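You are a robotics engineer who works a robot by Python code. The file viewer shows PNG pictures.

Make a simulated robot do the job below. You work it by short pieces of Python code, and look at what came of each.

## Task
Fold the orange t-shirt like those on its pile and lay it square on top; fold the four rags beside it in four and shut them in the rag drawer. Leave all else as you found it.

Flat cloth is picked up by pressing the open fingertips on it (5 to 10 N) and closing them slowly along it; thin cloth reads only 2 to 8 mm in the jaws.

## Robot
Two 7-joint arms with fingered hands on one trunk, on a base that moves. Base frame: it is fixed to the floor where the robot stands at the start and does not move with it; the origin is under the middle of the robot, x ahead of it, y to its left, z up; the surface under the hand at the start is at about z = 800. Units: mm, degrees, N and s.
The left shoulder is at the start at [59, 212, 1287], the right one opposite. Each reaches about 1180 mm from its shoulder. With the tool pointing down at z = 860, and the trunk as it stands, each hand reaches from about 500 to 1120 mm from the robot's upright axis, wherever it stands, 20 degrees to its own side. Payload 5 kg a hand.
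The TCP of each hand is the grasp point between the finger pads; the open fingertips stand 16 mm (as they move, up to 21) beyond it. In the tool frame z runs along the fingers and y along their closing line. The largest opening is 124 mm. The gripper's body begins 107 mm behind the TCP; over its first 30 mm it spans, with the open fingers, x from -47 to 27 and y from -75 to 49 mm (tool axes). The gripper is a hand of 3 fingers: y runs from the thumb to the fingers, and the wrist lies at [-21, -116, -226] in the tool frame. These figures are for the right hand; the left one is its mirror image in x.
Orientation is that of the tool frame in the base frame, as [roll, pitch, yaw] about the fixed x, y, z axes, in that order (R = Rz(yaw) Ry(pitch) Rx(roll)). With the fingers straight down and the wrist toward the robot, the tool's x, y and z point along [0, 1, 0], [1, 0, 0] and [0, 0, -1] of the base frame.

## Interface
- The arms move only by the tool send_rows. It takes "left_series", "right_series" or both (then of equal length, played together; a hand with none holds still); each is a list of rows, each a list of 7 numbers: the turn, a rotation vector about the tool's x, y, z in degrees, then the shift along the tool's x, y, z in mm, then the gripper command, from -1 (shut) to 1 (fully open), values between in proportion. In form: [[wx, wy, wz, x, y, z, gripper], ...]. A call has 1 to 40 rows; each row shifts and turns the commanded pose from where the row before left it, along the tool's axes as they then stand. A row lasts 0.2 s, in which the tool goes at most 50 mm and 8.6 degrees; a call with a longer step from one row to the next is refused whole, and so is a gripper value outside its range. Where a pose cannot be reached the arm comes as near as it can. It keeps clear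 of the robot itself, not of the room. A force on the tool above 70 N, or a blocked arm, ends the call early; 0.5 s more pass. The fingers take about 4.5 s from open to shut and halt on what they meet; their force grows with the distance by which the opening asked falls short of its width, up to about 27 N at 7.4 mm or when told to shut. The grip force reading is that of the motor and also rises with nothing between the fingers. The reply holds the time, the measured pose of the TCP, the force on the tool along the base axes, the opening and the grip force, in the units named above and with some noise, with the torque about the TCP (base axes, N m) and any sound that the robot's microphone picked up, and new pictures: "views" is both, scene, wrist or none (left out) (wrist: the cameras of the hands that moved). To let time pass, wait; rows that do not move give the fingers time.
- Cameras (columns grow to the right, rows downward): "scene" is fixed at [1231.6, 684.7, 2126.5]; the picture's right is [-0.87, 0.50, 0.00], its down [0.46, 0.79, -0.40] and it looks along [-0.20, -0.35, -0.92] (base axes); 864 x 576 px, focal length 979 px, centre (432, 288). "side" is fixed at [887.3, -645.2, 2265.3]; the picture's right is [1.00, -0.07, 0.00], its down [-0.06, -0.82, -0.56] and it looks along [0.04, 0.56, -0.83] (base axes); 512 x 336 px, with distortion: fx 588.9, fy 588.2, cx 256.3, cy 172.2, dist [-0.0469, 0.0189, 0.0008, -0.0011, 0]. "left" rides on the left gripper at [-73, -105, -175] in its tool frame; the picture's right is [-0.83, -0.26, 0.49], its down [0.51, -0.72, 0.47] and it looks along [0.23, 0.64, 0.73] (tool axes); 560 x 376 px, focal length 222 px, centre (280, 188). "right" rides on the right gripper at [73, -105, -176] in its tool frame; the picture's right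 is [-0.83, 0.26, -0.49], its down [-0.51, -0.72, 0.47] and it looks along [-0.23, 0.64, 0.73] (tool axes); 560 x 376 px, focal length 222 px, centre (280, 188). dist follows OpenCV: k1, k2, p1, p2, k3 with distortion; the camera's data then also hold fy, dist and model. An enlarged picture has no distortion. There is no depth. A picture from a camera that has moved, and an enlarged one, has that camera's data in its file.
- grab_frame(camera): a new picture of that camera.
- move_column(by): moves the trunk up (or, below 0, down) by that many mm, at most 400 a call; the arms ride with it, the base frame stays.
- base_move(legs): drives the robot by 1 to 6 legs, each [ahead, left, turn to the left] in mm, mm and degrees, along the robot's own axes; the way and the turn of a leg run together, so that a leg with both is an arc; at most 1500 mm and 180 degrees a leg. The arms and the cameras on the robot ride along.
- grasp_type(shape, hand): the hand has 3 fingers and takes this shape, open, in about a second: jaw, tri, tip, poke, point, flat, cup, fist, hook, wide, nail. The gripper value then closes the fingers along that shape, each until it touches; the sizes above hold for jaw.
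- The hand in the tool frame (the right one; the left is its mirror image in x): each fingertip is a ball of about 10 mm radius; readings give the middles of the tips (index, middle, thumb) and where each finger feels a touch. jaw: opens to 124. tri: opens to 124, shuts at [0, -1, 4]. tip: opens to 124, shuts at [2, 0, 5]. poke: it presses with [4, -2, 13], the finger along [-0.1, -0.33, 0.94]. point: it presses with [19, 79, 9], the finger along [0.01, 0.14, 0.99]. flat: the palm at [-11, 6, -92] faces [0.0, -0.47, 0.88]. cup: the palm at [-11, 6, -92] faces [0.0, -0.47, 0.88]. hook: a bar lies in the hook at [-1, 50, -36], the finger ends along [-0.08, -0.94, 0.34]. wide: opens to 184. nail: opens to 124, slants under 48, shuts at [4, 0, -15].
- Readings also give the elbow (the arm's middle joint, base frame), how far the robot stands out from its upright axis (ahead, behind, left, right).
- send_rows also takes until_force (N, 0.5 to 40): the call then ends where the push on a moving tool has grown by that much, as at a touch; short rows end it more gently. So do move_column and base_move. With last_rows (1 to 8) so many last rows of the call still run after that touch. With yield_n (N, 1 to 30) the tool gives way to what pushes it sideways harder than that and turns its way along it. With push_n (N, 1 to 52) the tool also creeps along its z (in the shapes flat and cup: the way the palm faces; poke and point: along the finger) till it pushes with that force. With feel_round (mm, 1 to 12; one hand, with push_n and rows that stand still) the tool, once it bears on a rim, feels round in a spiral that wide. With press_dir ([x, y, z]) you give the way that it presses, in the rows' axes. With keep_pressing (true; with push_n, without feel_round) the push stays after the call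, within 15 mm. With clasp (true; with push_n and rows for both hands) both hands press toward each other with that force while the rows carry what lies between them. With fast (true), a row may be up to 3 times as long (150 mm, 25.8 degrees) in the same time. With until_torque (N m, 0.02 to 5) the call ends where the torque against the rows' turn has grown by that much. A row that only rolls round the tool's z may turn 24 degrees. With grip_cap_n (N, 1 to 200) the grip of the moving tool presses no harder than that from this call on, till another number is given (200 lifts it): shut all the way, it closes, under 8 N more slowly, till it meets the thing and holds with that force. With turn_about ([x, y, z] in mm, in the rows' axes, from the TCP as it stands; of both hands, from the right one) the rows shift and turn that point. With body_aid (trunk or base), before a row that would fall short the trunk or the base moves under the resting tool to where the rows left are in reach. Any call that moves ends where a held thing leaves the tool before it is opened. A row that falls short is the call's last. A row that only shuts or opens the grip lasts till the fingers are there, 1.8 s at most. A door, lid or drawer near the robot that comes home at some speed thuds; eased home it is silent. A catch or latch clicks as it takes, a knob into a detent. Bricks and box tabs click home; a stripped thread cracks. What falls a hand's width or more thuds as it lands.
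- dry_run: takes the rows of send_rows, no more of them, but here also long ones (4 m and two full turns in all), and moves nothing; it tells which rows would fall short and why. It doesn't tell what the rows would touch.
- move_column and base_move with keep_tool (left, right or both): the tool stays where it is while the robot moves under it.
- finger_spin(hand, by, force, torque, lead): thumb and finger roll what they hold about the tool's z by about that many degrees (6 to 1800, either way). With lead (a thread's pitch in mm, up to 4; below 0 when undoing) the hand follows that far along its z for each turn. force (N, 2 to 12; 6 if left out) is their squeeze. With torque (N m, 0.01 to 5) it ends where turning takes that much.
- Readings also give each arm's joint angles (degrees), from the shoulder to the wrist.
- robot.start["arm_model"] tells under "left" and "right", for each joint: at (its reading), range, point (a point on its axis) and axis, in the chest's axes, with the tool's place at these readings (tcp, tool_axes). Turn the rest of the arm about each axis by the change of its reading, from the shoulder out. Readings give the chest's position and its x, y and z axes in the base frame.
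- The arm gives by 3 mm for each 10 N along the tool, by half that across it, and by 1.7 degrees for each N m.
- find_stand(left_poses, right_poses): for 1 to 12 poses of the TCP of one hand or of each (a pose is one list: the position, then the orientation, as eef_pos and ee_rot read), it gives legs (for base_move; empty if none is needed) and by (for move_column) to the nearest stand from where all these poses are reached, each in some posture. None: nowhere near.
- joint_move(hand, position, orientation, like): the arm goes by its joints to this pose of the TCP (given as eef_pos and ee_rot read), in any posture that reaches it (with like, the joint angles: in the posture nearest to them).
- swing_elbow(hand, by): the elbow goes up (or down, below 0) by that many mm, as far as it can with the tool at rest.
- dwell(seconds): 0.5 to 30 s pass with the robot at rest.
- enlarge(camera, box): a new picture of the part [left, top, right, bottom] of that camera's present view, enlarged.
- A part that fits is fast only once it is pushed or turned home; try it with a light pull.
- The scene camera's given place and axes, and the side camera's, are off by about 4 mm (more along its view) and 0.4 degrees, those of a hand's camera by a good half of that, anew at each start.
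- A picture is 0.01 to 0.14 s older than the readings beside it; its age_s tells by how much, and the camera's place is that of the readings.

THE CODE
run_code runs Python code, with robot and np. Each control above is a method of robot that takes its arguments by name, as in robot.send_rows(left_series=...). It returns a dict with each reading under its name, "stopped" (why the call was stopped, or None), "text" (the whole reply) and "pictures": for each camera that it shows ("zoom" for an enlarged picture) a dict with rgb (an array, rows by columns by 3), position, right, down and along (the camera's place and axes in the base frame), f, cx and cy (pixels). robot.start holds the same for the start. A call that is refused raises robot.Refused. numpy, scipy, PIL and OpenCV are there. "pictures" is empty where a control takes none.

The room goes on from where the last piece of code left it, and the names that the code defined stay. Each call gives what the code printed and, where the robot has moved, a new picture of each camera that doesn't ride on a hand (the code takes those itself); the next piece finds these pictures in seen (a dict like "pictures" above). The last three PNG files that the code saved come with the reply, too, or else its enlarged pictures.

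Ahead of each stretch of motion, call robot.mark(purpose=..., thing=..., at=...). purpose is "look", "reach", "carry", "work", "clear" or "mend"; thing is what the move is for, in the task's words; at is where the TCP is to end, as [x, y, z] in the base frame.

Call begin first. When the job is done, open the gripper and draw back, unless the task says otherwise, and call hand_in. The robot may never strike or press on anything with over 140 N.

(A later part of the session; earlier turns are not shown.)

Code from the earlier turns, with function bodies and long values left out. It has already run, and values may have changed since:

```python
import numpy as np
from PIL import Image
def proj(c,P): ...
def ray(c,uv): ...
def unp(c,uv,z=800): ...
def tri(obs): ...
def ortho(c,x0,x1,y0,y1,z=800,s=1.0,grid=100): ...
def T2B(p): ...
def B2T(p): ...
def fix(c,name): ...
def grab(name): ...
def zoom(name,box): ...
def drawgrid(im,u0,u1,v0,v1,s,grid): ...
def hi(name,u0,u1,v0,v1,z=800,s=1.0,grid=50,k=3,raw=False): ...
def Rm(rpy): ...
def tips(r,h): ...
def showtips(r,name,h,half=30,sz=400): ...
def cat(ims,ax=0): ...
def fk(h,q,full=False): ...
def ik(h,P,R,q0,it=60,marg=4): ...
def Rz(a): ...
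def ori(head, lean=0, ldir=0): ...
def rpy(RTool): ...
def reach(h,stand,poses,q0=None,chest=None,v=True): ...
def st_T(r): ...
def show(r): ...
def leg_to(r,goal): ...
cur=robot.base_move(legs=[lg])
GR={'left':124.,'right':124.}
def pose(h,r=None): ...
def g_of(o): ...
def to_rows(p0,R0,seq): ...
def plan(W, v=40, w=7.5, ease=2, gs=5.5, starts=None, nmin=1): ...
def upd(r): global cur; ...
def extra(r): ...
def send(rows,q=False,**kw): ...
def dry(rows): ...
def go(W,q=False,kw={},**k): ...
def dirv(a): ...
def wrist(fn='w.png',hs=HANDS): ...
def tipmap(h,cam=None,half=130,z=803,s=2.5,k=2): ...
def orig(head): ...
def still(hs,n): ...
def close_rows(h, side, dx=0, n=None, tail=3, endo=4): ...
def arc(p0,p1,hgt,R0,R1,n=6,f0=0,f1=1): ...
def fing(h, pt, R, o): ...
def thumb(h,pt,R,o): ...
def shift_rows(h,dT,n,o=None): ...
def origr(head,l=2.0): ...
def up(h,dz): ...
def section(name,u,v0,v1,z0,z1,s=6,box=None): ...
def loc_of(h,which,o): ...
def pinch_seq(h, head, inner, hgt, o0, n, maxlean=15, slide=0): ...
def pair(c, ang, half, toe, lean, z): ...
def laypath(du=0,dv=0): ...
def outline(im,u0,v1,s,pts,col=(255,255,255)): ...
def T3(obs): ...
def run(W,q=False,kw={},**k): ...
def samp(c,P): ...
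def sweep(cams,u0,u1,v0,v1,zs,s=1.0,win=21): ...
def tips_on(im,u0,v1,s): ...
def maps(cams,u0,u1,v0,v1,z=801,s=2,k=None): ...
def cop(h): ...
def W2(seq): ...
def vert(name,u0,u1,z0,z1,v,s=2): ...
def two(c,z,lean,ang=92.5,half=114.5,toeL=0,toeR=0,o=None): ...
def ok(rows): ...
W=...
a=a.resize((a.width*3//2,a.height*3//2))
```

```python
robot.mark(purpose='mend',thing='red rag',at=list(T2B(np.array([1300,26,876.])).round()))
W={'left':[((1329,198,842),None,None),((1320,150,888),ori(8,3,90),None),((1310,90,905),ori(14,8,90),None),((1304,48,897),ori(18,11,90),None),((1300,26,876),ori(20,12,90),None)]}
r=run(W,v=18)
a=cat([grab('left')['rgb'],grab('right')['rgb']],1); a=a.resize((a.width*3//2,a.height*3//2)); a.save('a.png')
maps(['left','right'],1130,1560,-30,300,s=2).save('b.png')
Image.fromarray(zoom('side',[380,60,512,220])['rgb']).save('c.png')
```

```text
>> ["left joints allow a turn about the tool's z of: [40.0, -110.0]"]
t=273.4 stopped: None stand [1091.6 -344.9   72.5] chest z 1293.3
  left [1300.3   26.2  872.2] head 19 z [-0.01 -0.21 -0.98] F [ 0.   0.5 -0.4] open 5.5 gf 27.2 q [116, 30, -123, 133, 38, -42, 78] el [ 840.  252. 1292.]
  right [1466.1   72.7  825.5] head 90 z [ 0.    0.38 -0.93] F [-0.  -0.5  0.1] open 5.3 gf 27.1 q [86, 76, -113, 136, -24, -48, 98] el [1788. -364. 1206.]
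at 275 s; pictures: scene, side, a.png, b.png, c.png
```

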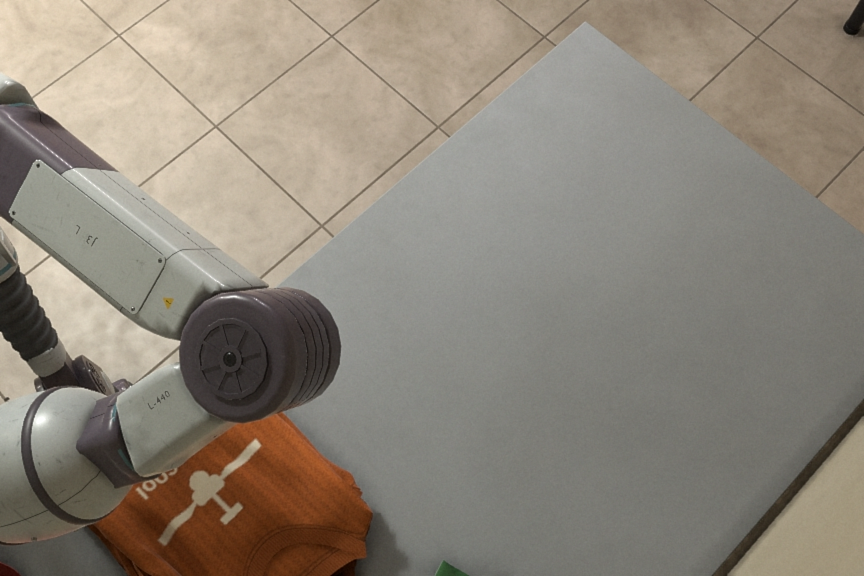

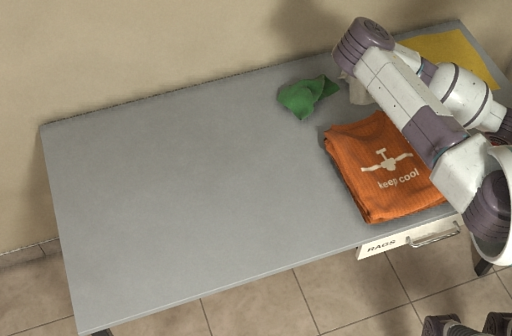

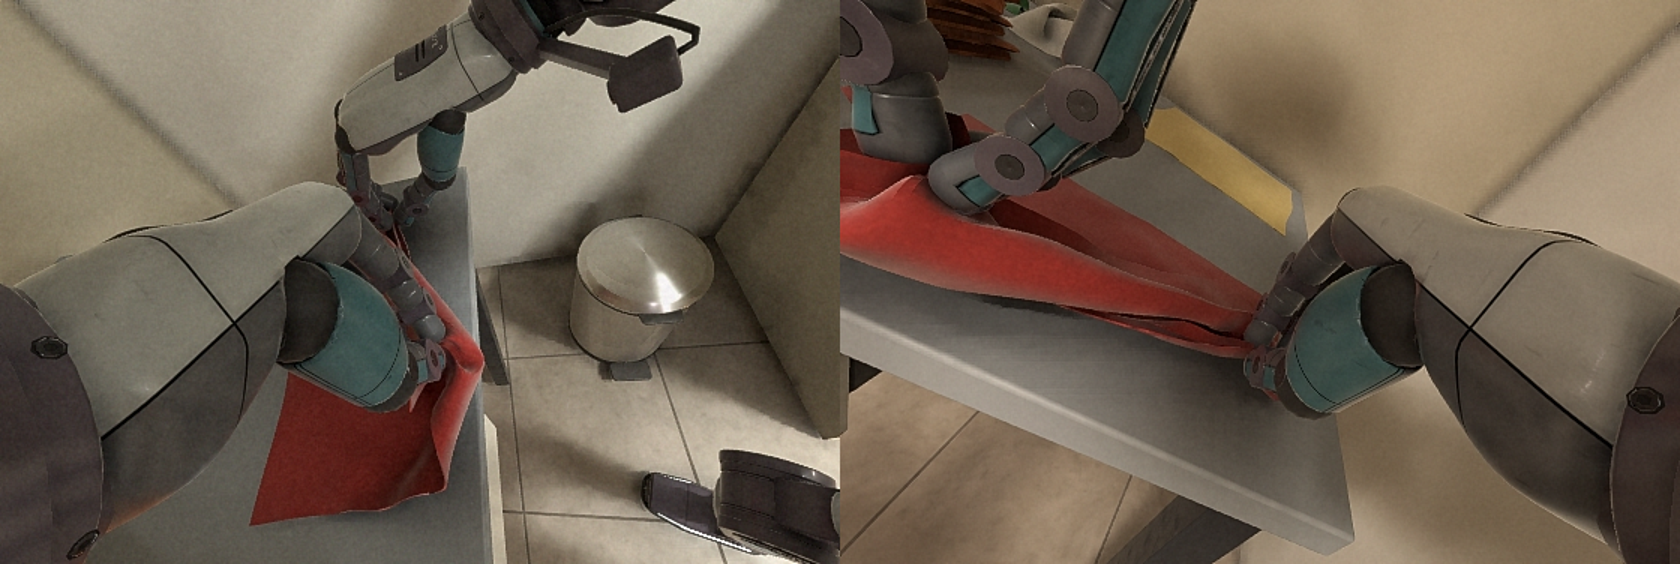

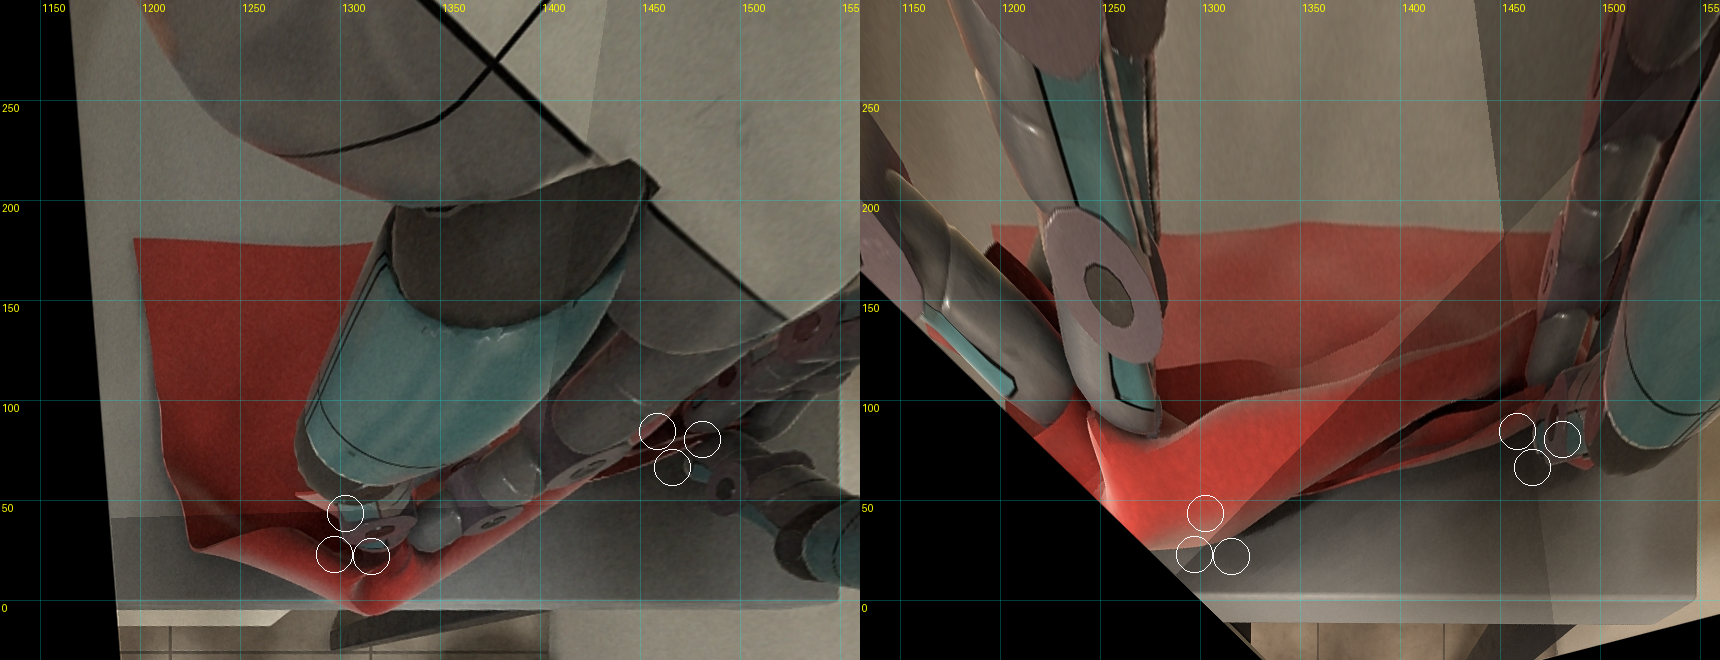

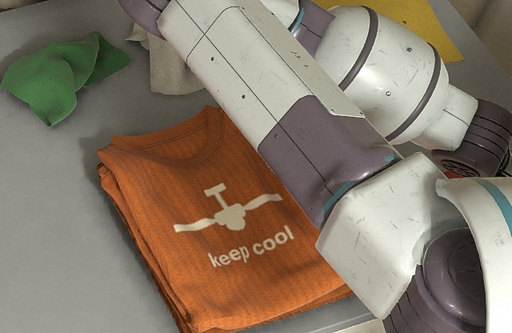

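```python
robot.mark(purpose='mend',thing='red rag',at=list(T2B(np.array([1294,160,828.])).round()))
W={'left':[((1302,70,885),ori(18,9,90),None),((1305,135,876),ori(14,4,90),None),((1302,166,850),ori(11,0,90),None),((1294,160,828),origr(10,0.7),None)]}
r=run(W,v=18)
a=cat([grab('left')['rgb'],grab('right')['rgb']],1); a=a.resize((a.width*3//2,a.height*3//2)); a.save('a.png')
maps(['left','right'],1130,1560,-30,300,s=2).save('b.png')
```

```text
>> ["left joints allow a turn about the tool's z of: [20.0, -130.0]"]
t=278.1 stopped: None stand [1091.5 -344.8   72.5] chest z 1293.0
  left [1294.2  160.3  828.4] head 10 z [ 0.01  0.01 -1.  ] F [0.2 0.1 0.5] open 5.5 gf 27.0 q [119, 32, -130, 121, 34, -29, 60] el [ 822.  249. 1305.]
  right [1466.2   72.5  825.3] head 90 z [ 0.    0.38 -0.93] F [ 0.2 -0.6  0.1] open 5.3 gf 26.9 q [86, 76, -113, 136, -24, -48, 98] el [1788. -364. 1206.]
at 279 s; pictures: scene, side, a.png, b.png
```

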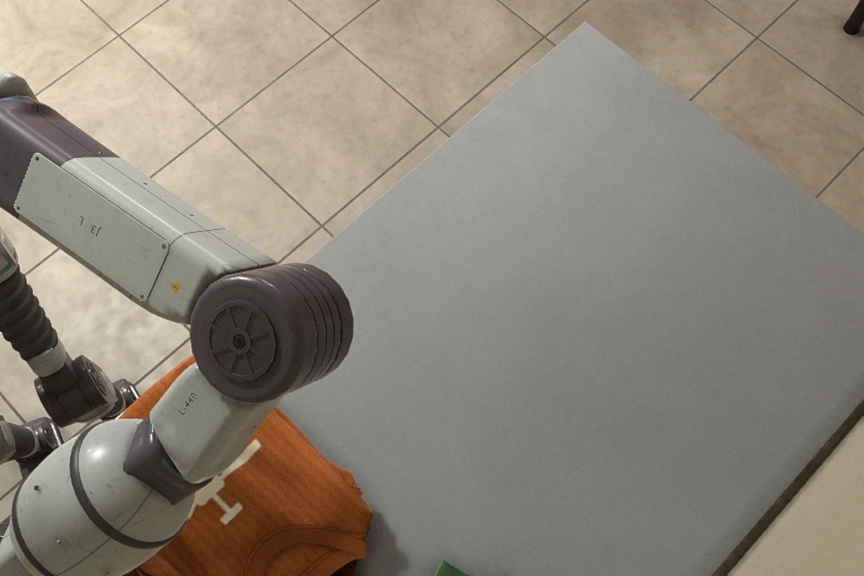

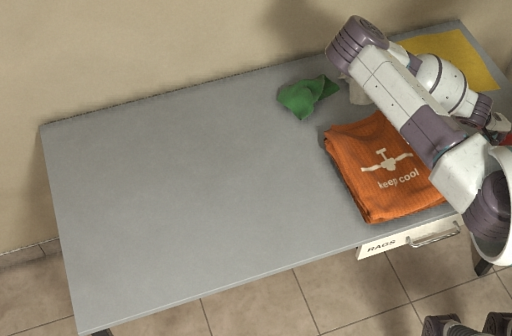

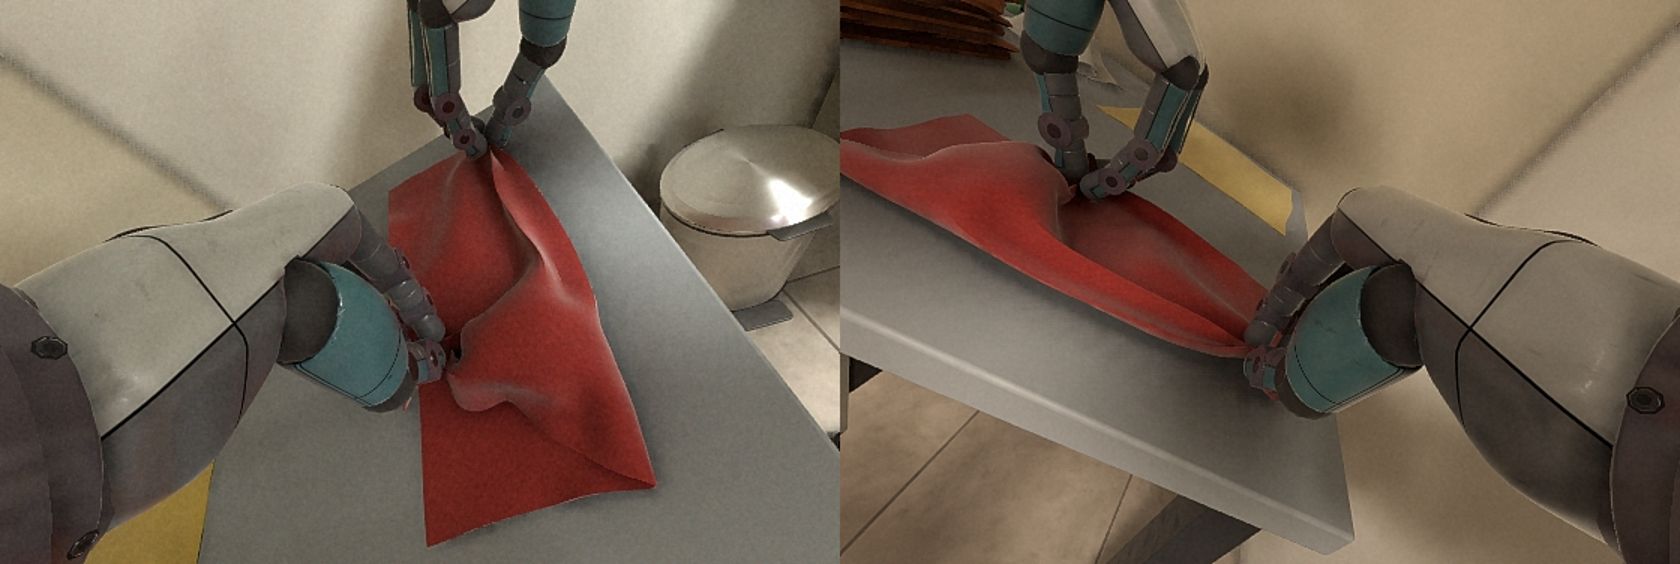

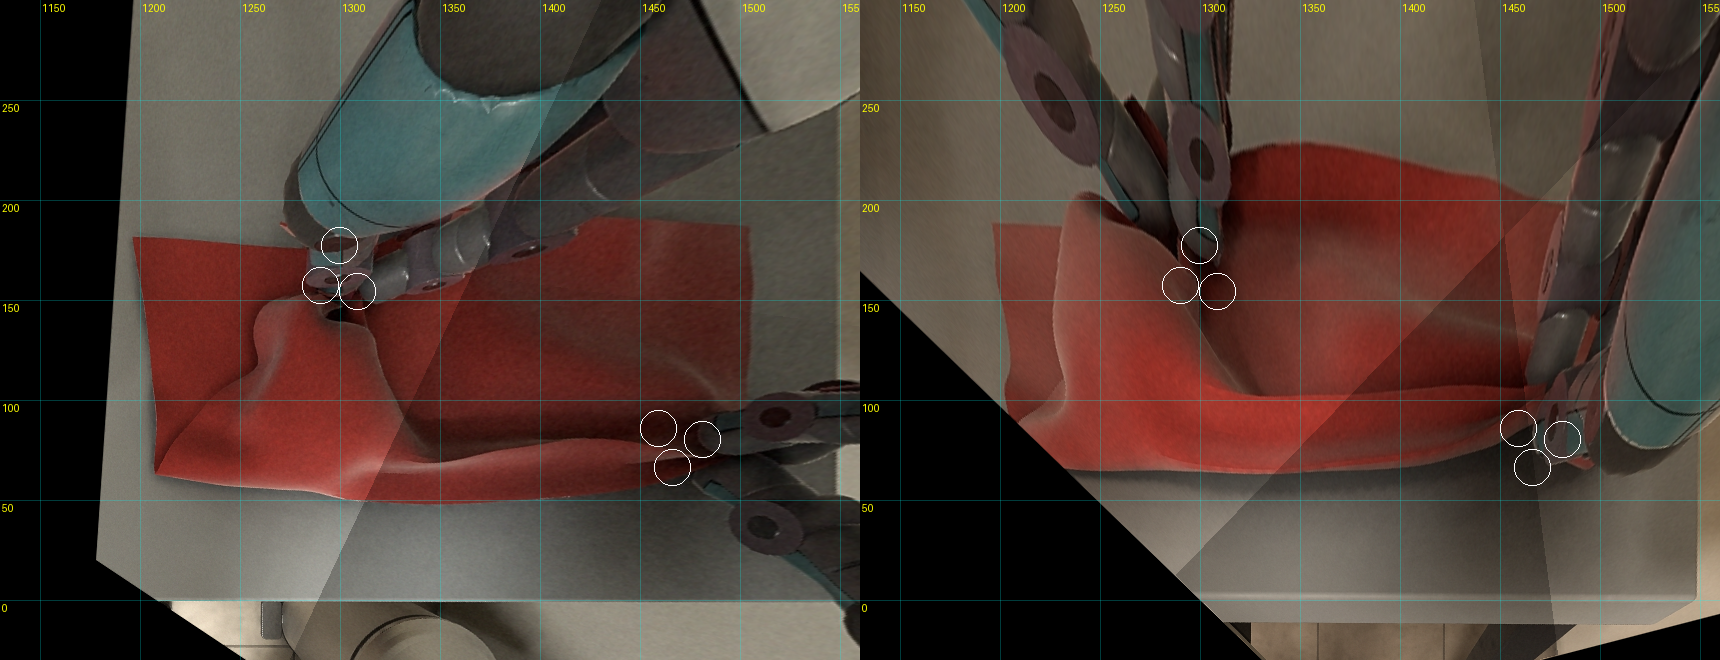

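```python
def open_rows(h,side,o1,o0=5,n=None,dx=0):
    n=n or int(np.ceil((o1-o0)/5.)); rows=[]; prev=o0
    for o in np.linspace(o0,o1,n+1)[1:]:
        rows.append([0,0,0,dx/n,-side*(o-prev)/2,0,g_of(o)]); prev=o
    return rows+[[0,0,0,0,0,0,g_of(o1)]]
robot.mark(purpose='mend',thing='red rag',at=list(T2B(np.array([1258,160,821.])).round()))
r=run({'left':[((1294,160,822),origr(4,2.5),None)]},v=4,ease=1,q=True)
r=send({'left':open_rows('left',1,82,dx=4)},push_n=3)
a=cat([grab('left')['rgb'],grab('right')['rgb']],1); a=a.resize((a.width*3//2,a.height*3//2)); a.save('a.png')
maps(['left','right'],1130,1560,-30,300,s=2).save('b.png')
```

```text
>> ["left joints allow a turn about the tool's z of: [20.0, -140.0]"]
  >> ["left joints allow a turn about the tool's z of: [10.0, -140.0]"]
t=284.4 stopped: None stand [1091.5 -344.8   72.5] chest z 1293.0
  left [1256.2  160.1  821.6] head 4 z [ 0.04 -0.   -1.  ] F [ 3.2 -0.1  5.6] open 84.0 gf 0.0 q [120, 36, -134, 122, 33, -20, 54] el [ 786.  241. 1314.]
  right [1465.8   72.4  825.2] head 90 z [ 0.    0.38 -0.93] F [-1.9  0.1  0. ] open 5.3 gf 26.9 q [86, 76, -113, 136, -24, -48, 98] el [1788. -364. 1206.]
at 284 s; pictures: scene, side, a.png, b.png
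```

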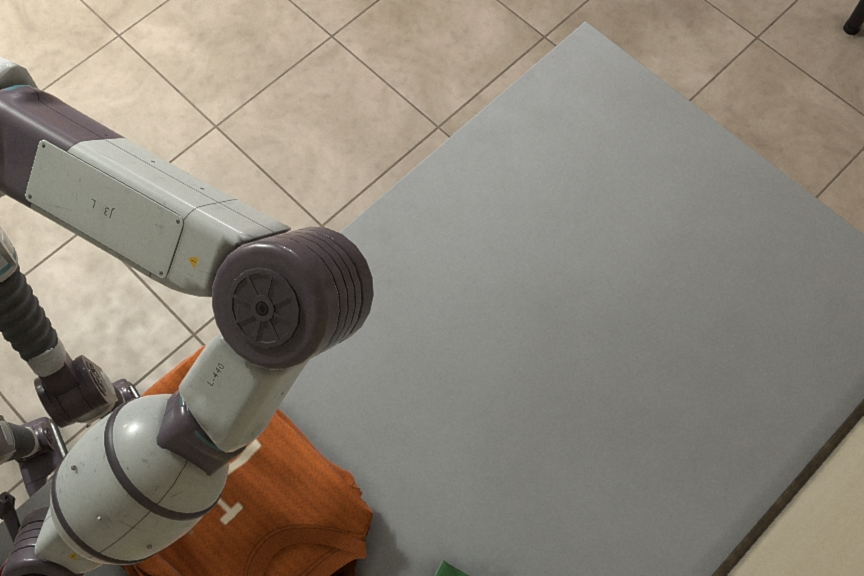

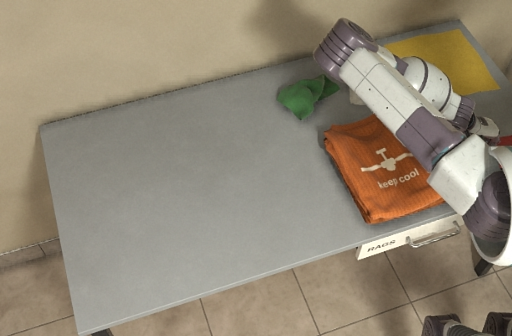

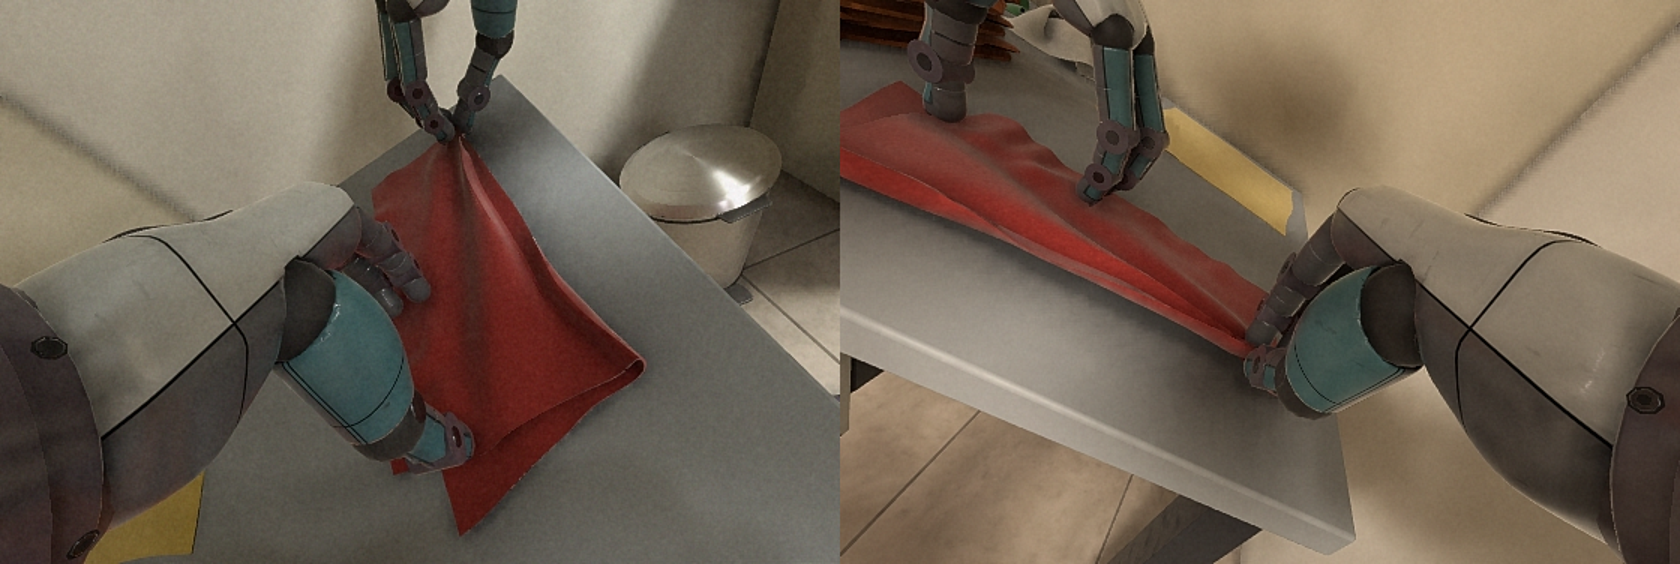

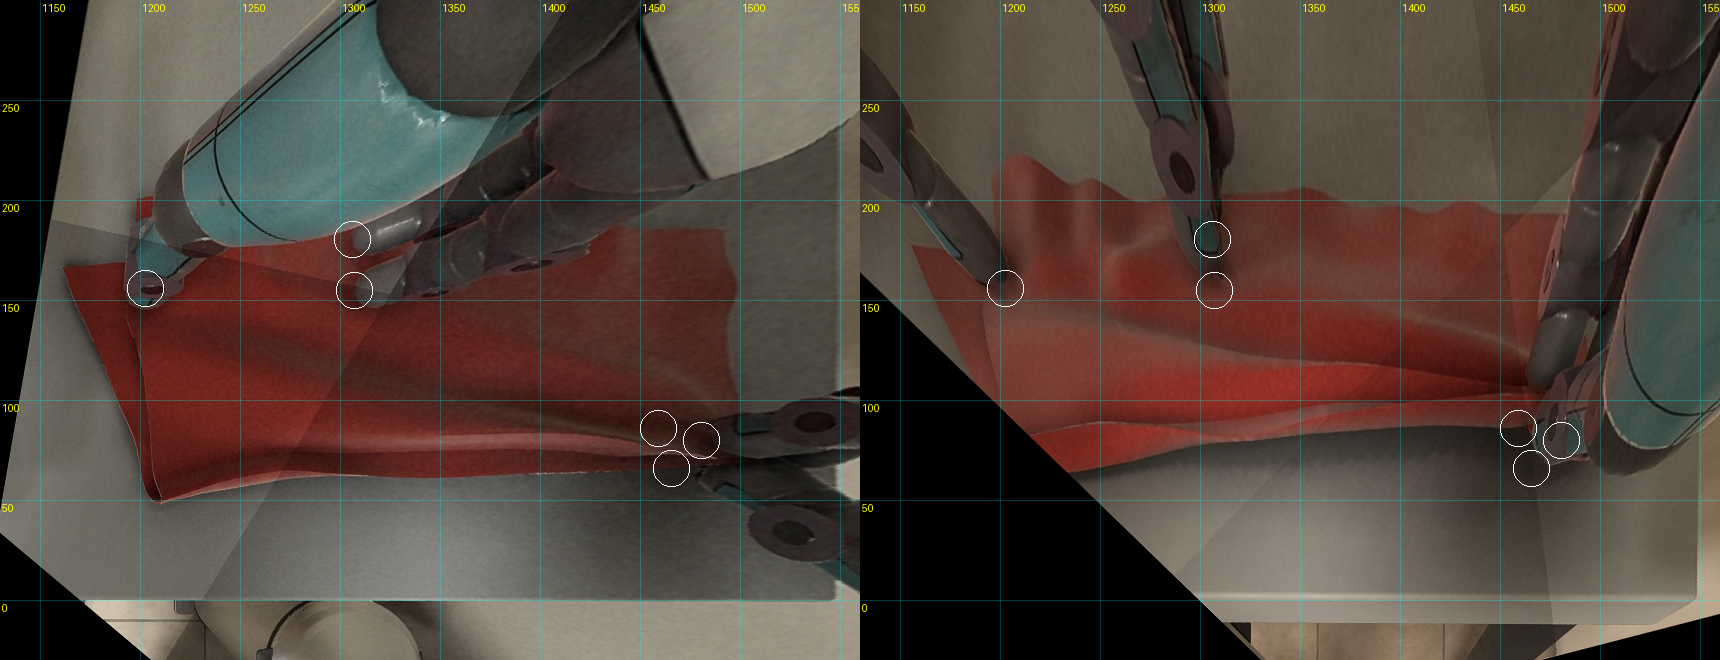

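```python
robot.mark(purpose='clear',thing='red rag',at=list(T2B(np.array([1466,120,900.])).round()))
pl,Rl=pose('left'); pr,Rr=pose('right')
W={'left':[(pl+[3,0,12],None,None),(pl+[3,-3,30],origr(15,2),76),((1248,145,875),origr(45,2),70),((1240,135,905),origr(70,2),66)],
   'right':[(pr+[0,-6,1],None,18),(pr+[0,-36,5],None,28),(pr+[0,-30,45],origr(90,15),45),((1466,110,905),origr(90,4),62)]}
r=run(W,v=22,w=7)
a=cat([grab('left')['rgb'],grab('right')['rgb']],1); a=a.resize((a.width*3//2,a.height*3//2)); a.save('a.png')
maps(['left','right'],1130,1560,-30,300,s=2).save('b.png')
```

```text
>> ["left joints allow a turn about the tool's z of: [80.0, -60.0]", "right joints allow a turn about the tool's z of: [100.0, -240.0]"]
t=288.0 stopped: None stand [1091.5 -344.8   72.5] chest z 1293.2
  left [1237.8  135.6  903.5] head 70 z [ 0.02  0.03 -1.  ] F [ 0.1  0.2 -0.1] open 65.8 gf 0.2 q [106, 35, -110, 138, 30, -90, 108] el [ 799.  241. 1224.]
  right [1466.1  110.5  905.5] head 90 z [-0.    0.07 -1.  ] F [-0.  -0.4  0. ] open 60.3 gf 0.0 q [105, 72, -108, 137, 30, -53, 69] el [1793. -316. 1250.]
at 288 s; pictures: scene, side, a.png, b.png
```

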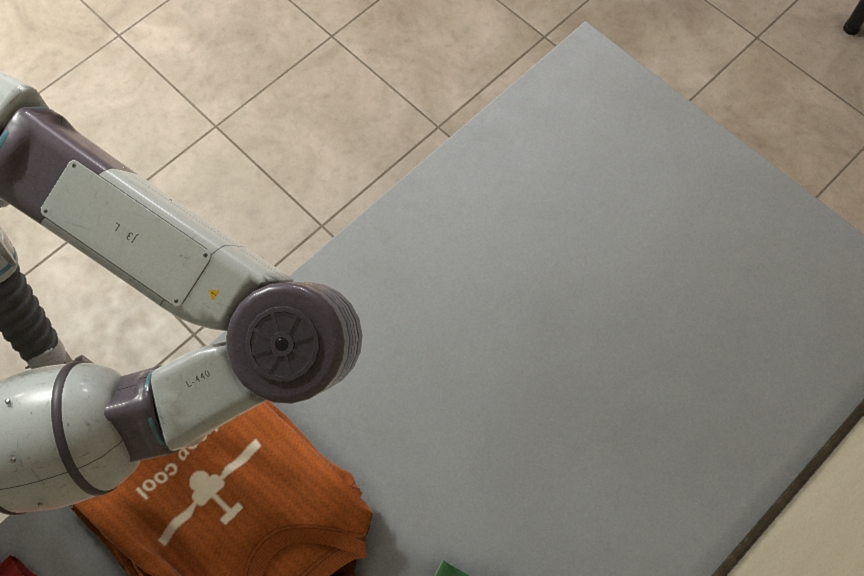

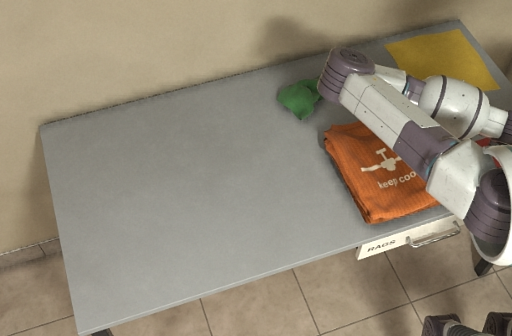

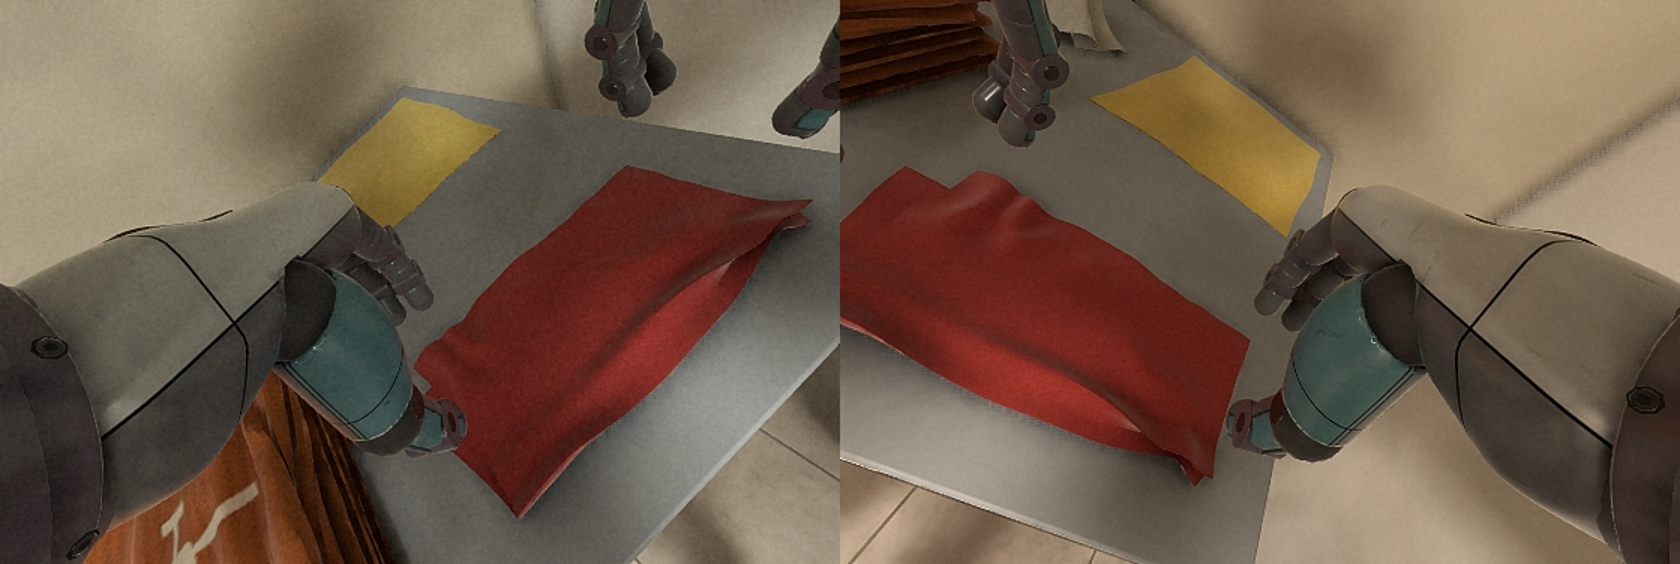

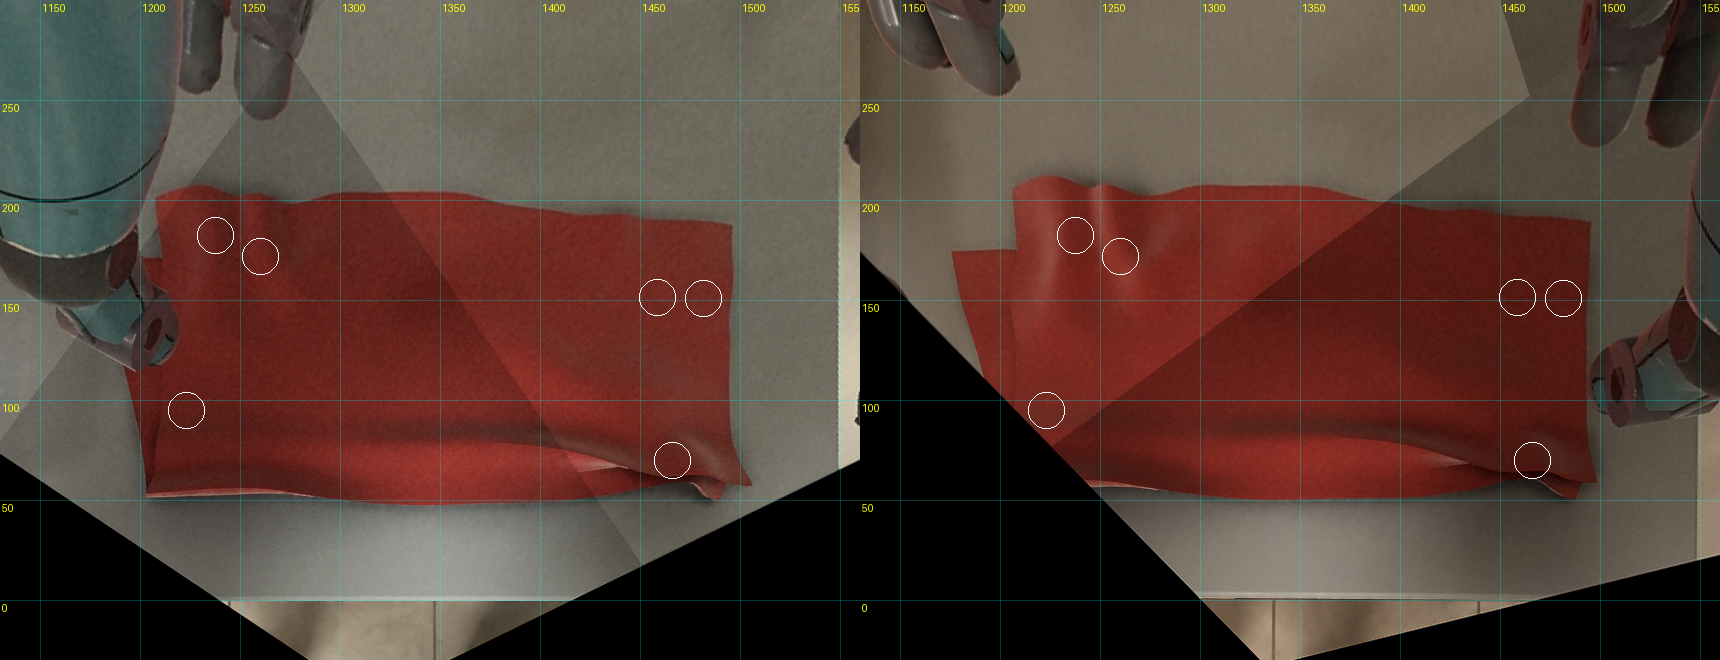

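```python
robot.mark(purpose='reach',thing='yellow rag',at=list(T2B(np.array([1475,525,818.])).round()))
seq=[two((1354,380),895,1.5,87,117,toeL=4,o=62),two((1356,525),850,0.7,87,118.5,o=62)]
r=run(W2(seq),v=42)
a=cat([grab('left')['rgb'],grab('right')['rgb']],1); a=a.resize((a.width*3//2,a.height*3//2)); a.save('a.png')
maps(['left','right'],1150,1560,340,730,s=2).save('b.png')
```

```text
>> ["left joints allow a turn about the tool's z of: [50.0, -120.0]", "right joints allow a turn about the tool's z of: [110.0, -70.0]"]
t=291.1 stopped: None stand [1091.5 -344.9   72.5] chest z 1294.0
  left [1238.5  530.9  849.1] head 87 z [-0.    0.01 -1.  ] F [ 0.3  0.2 -0.1] open 62.7 gf 0.0 q [106, 31, -106, 83, 46, -61, 85] el [ 830.  247. 1225.]
  right [1474.4  517.9  849. ] head 87 z [ 0.    0.01 -1.  ] F [ 0.3 -0.6  0. ] open 60.5 gf 0.0 q [105, 28, -105, 69, 64, -39, 43] el [1631.    6. 1220.]
at 291 s; pictures: scene, side, a.png, b.png
```

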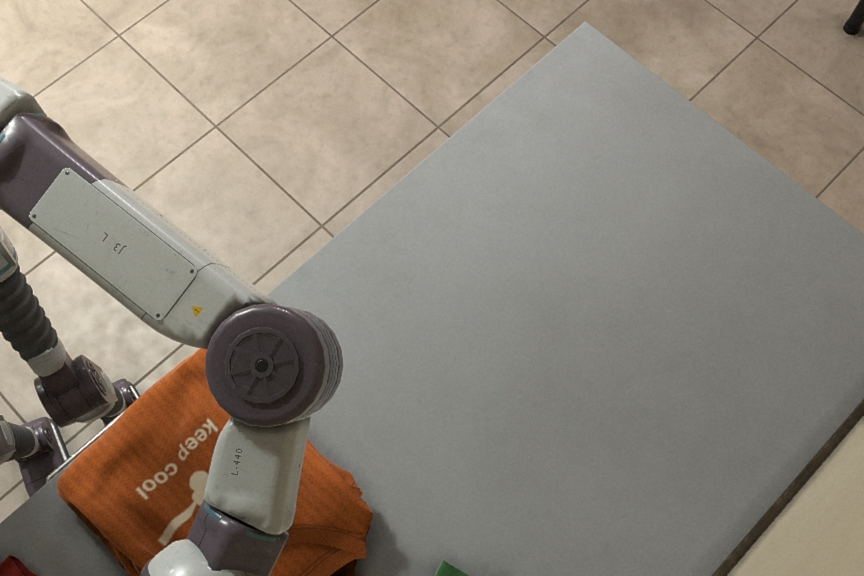

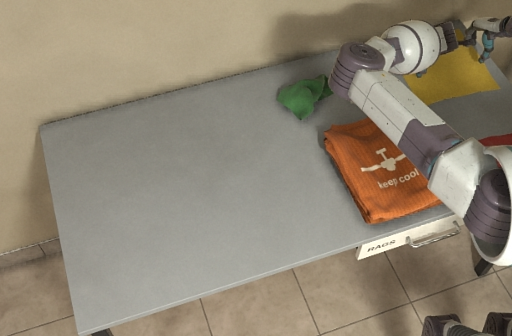

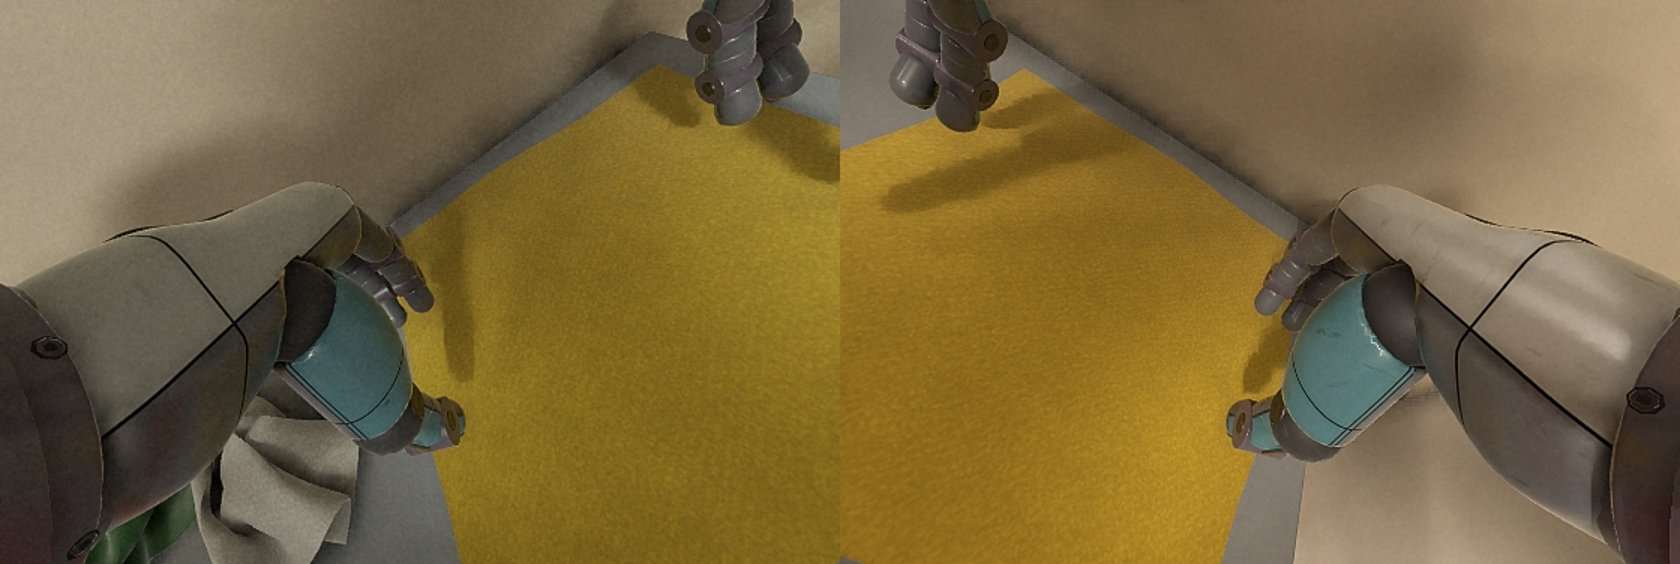

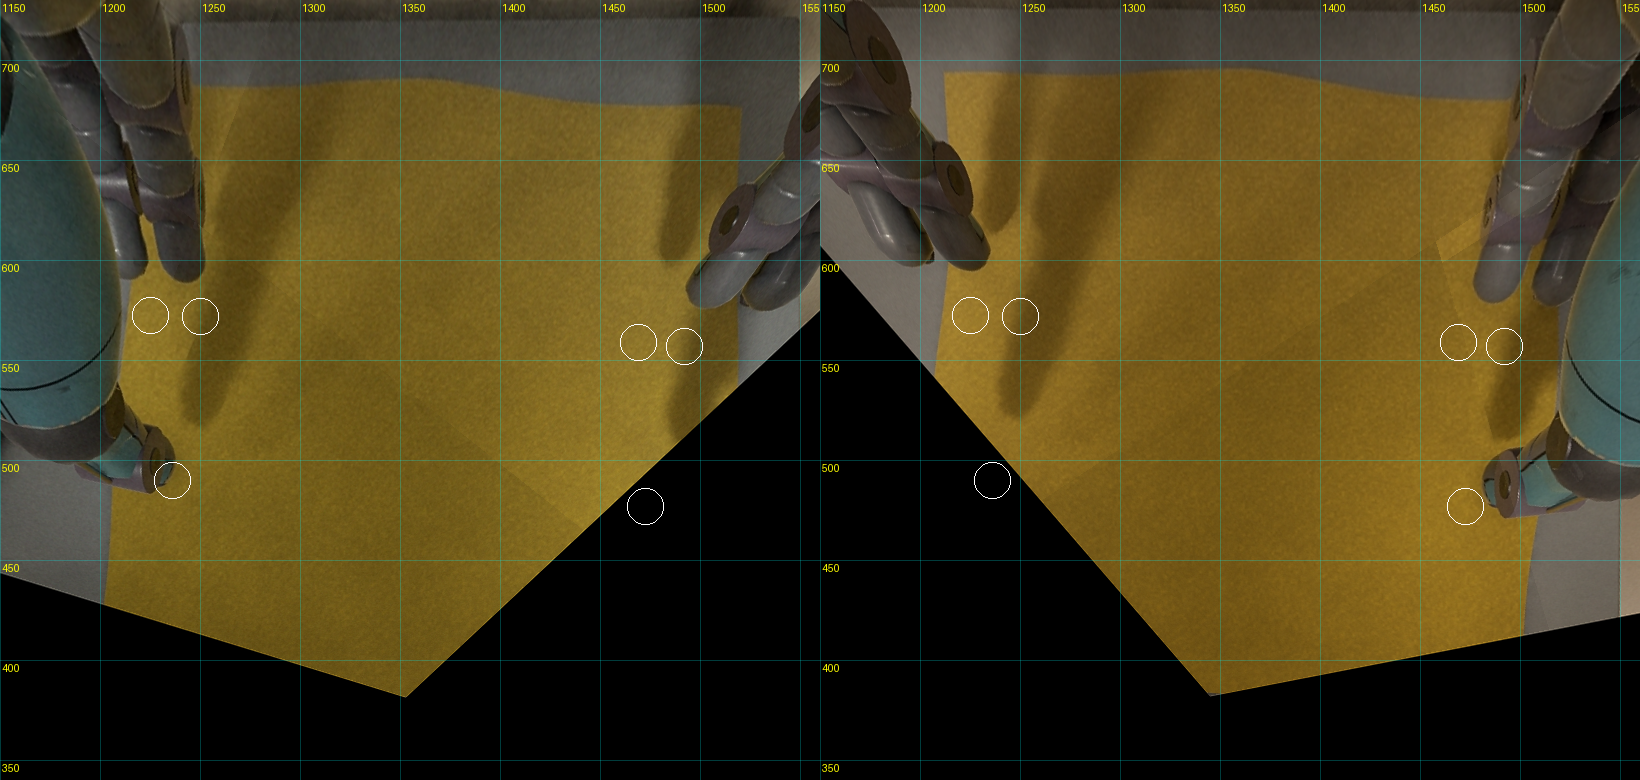

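```python
r=run({'left':[((1245,536,821),origr(87.5,0.7),62)],'right':[((1481,528,820),origr(87.5,0.7),62)]},v=12,ease=1,q=True)
robot.mark(purpose='work',thing='yellow rag',at=list(T2B(np.array([1481,528,818.])).round()))
r=send(still(['left','right'],4),push_n=8); print(cop('left'),cop('right'))
```

```text
>> ["left joints allow a turn about the tool's z of: [50.0, -110.0]", "right joints allow a turn about the tool's z of: [100.0, -60.0]"]
  >> ['left_mean force: [0.39, 0.34, 6.37]', 'right_mean force: [0.18, -0.08, 6.46]', 'right_touch: [-, -, [5.4, -46.4, 16.5]]', "left joints allow a turn about the tool's z of: [40.0, -100.0]", "right joints allow a turn about the tool's z of: [100.0, -10.0]"]
t=293.5 stopped: None stand [1091.5 -344.8   72.5] chest z 1293.9
  left [1245.4  535.4  820. ] head 88 z [ 0.01  0.01 -1.  ] F [0.5 0.2 8.3] open 62.3 gf 0.0 q [104, 29, -106, 80, 45, -60, 86] el [ 846.  246. 1208.]
  right [1481.   528.4  819.3] head 87 z [ 0.    0.01 -1.  ] F [0.2 0.3 8.7] open 61.8 gf 0.1 q [103, 26, -104, 64, 65, -37, 40] el [1616.   14. 1199.]
-29.6 -17.5
at 294 s; pictures: scene, side
```

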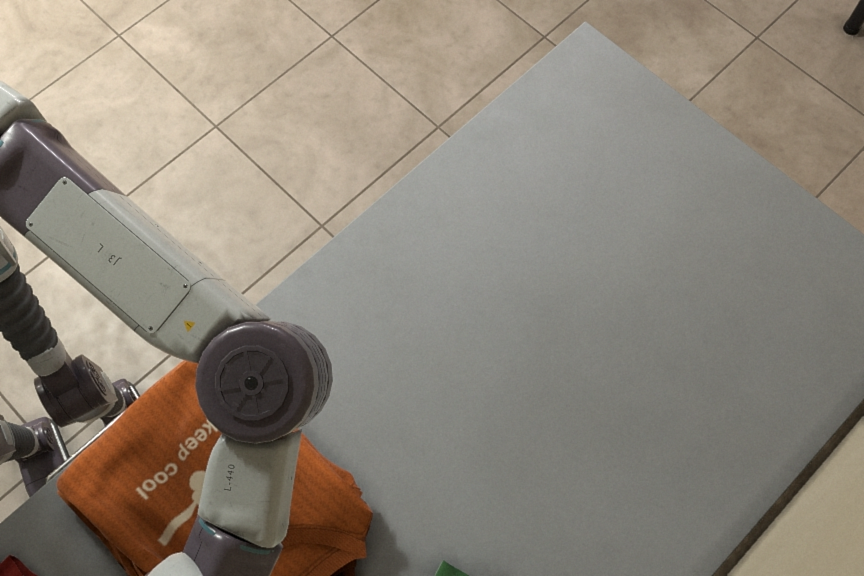

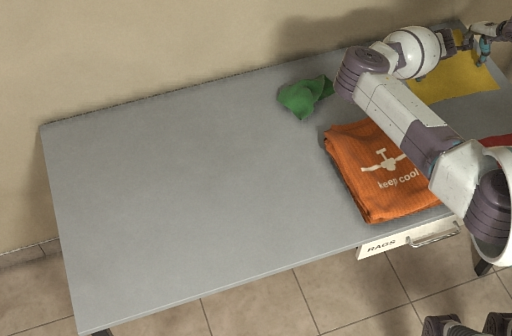

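```python
def part_rows(o0,o1,step=4,wx=0):
    n=int(np.ceil((o0-o1)/step)); return [[wx if i==0 else 0,0,0,0,0,0,g_of(o)] for i,o in enumerate(np.linspace(o0,o1,n+1)[1:])]
r=send({'left':part_rows(62,38,wx=0.35),'right':part_rows(62,38,wx=0.15)},push_n=8); print(cop('left'),cop('right'))
def hands(fn='a.png'):
    a=cat([grab('left')['rgb'],grab('right')['rgb']],1); a=a.resize((a.width*3//2,a.height*3//2)); a.save(fn)
hands()
maps(['left','right'],1150,1560,340,730,s=2).save('b.png')
```

```text
>> ['left_mean force: [0.04, 0.88, 7.86]', 'right_mean force: [-0.36, 0.31, 7.78]', "left joints allow a turn about the tool's z of: [40.0, -100.0]", "right joints allow a turn about the tool's z of: [100.0, -60.0]"]
t=298.7 stopped: None stand [1091.5 -344.7   72.5] chest z 1293.4
  left [1245.7  536.9  818. ] head 88 z [ 0.    0.01 -1.  ] F [0.3 0.3 2.8] open 28.6 gf 5.3 q [104, 29, -106, 80, 45, -60, 86] el [ 847.  247. 1206.]
  right [1481.1  529.1  816.5] head 87 z [ 0.    0.01 -1.  ] F [-0.  -0.1  3.1] open 26.6 gf 6.4 q [102, 26, -104, 64, 64, -37, 41] el [1618.   13. 1196.]
6.7 40.9
at 299 s; pictures: scene, side, a.png, b.png
```

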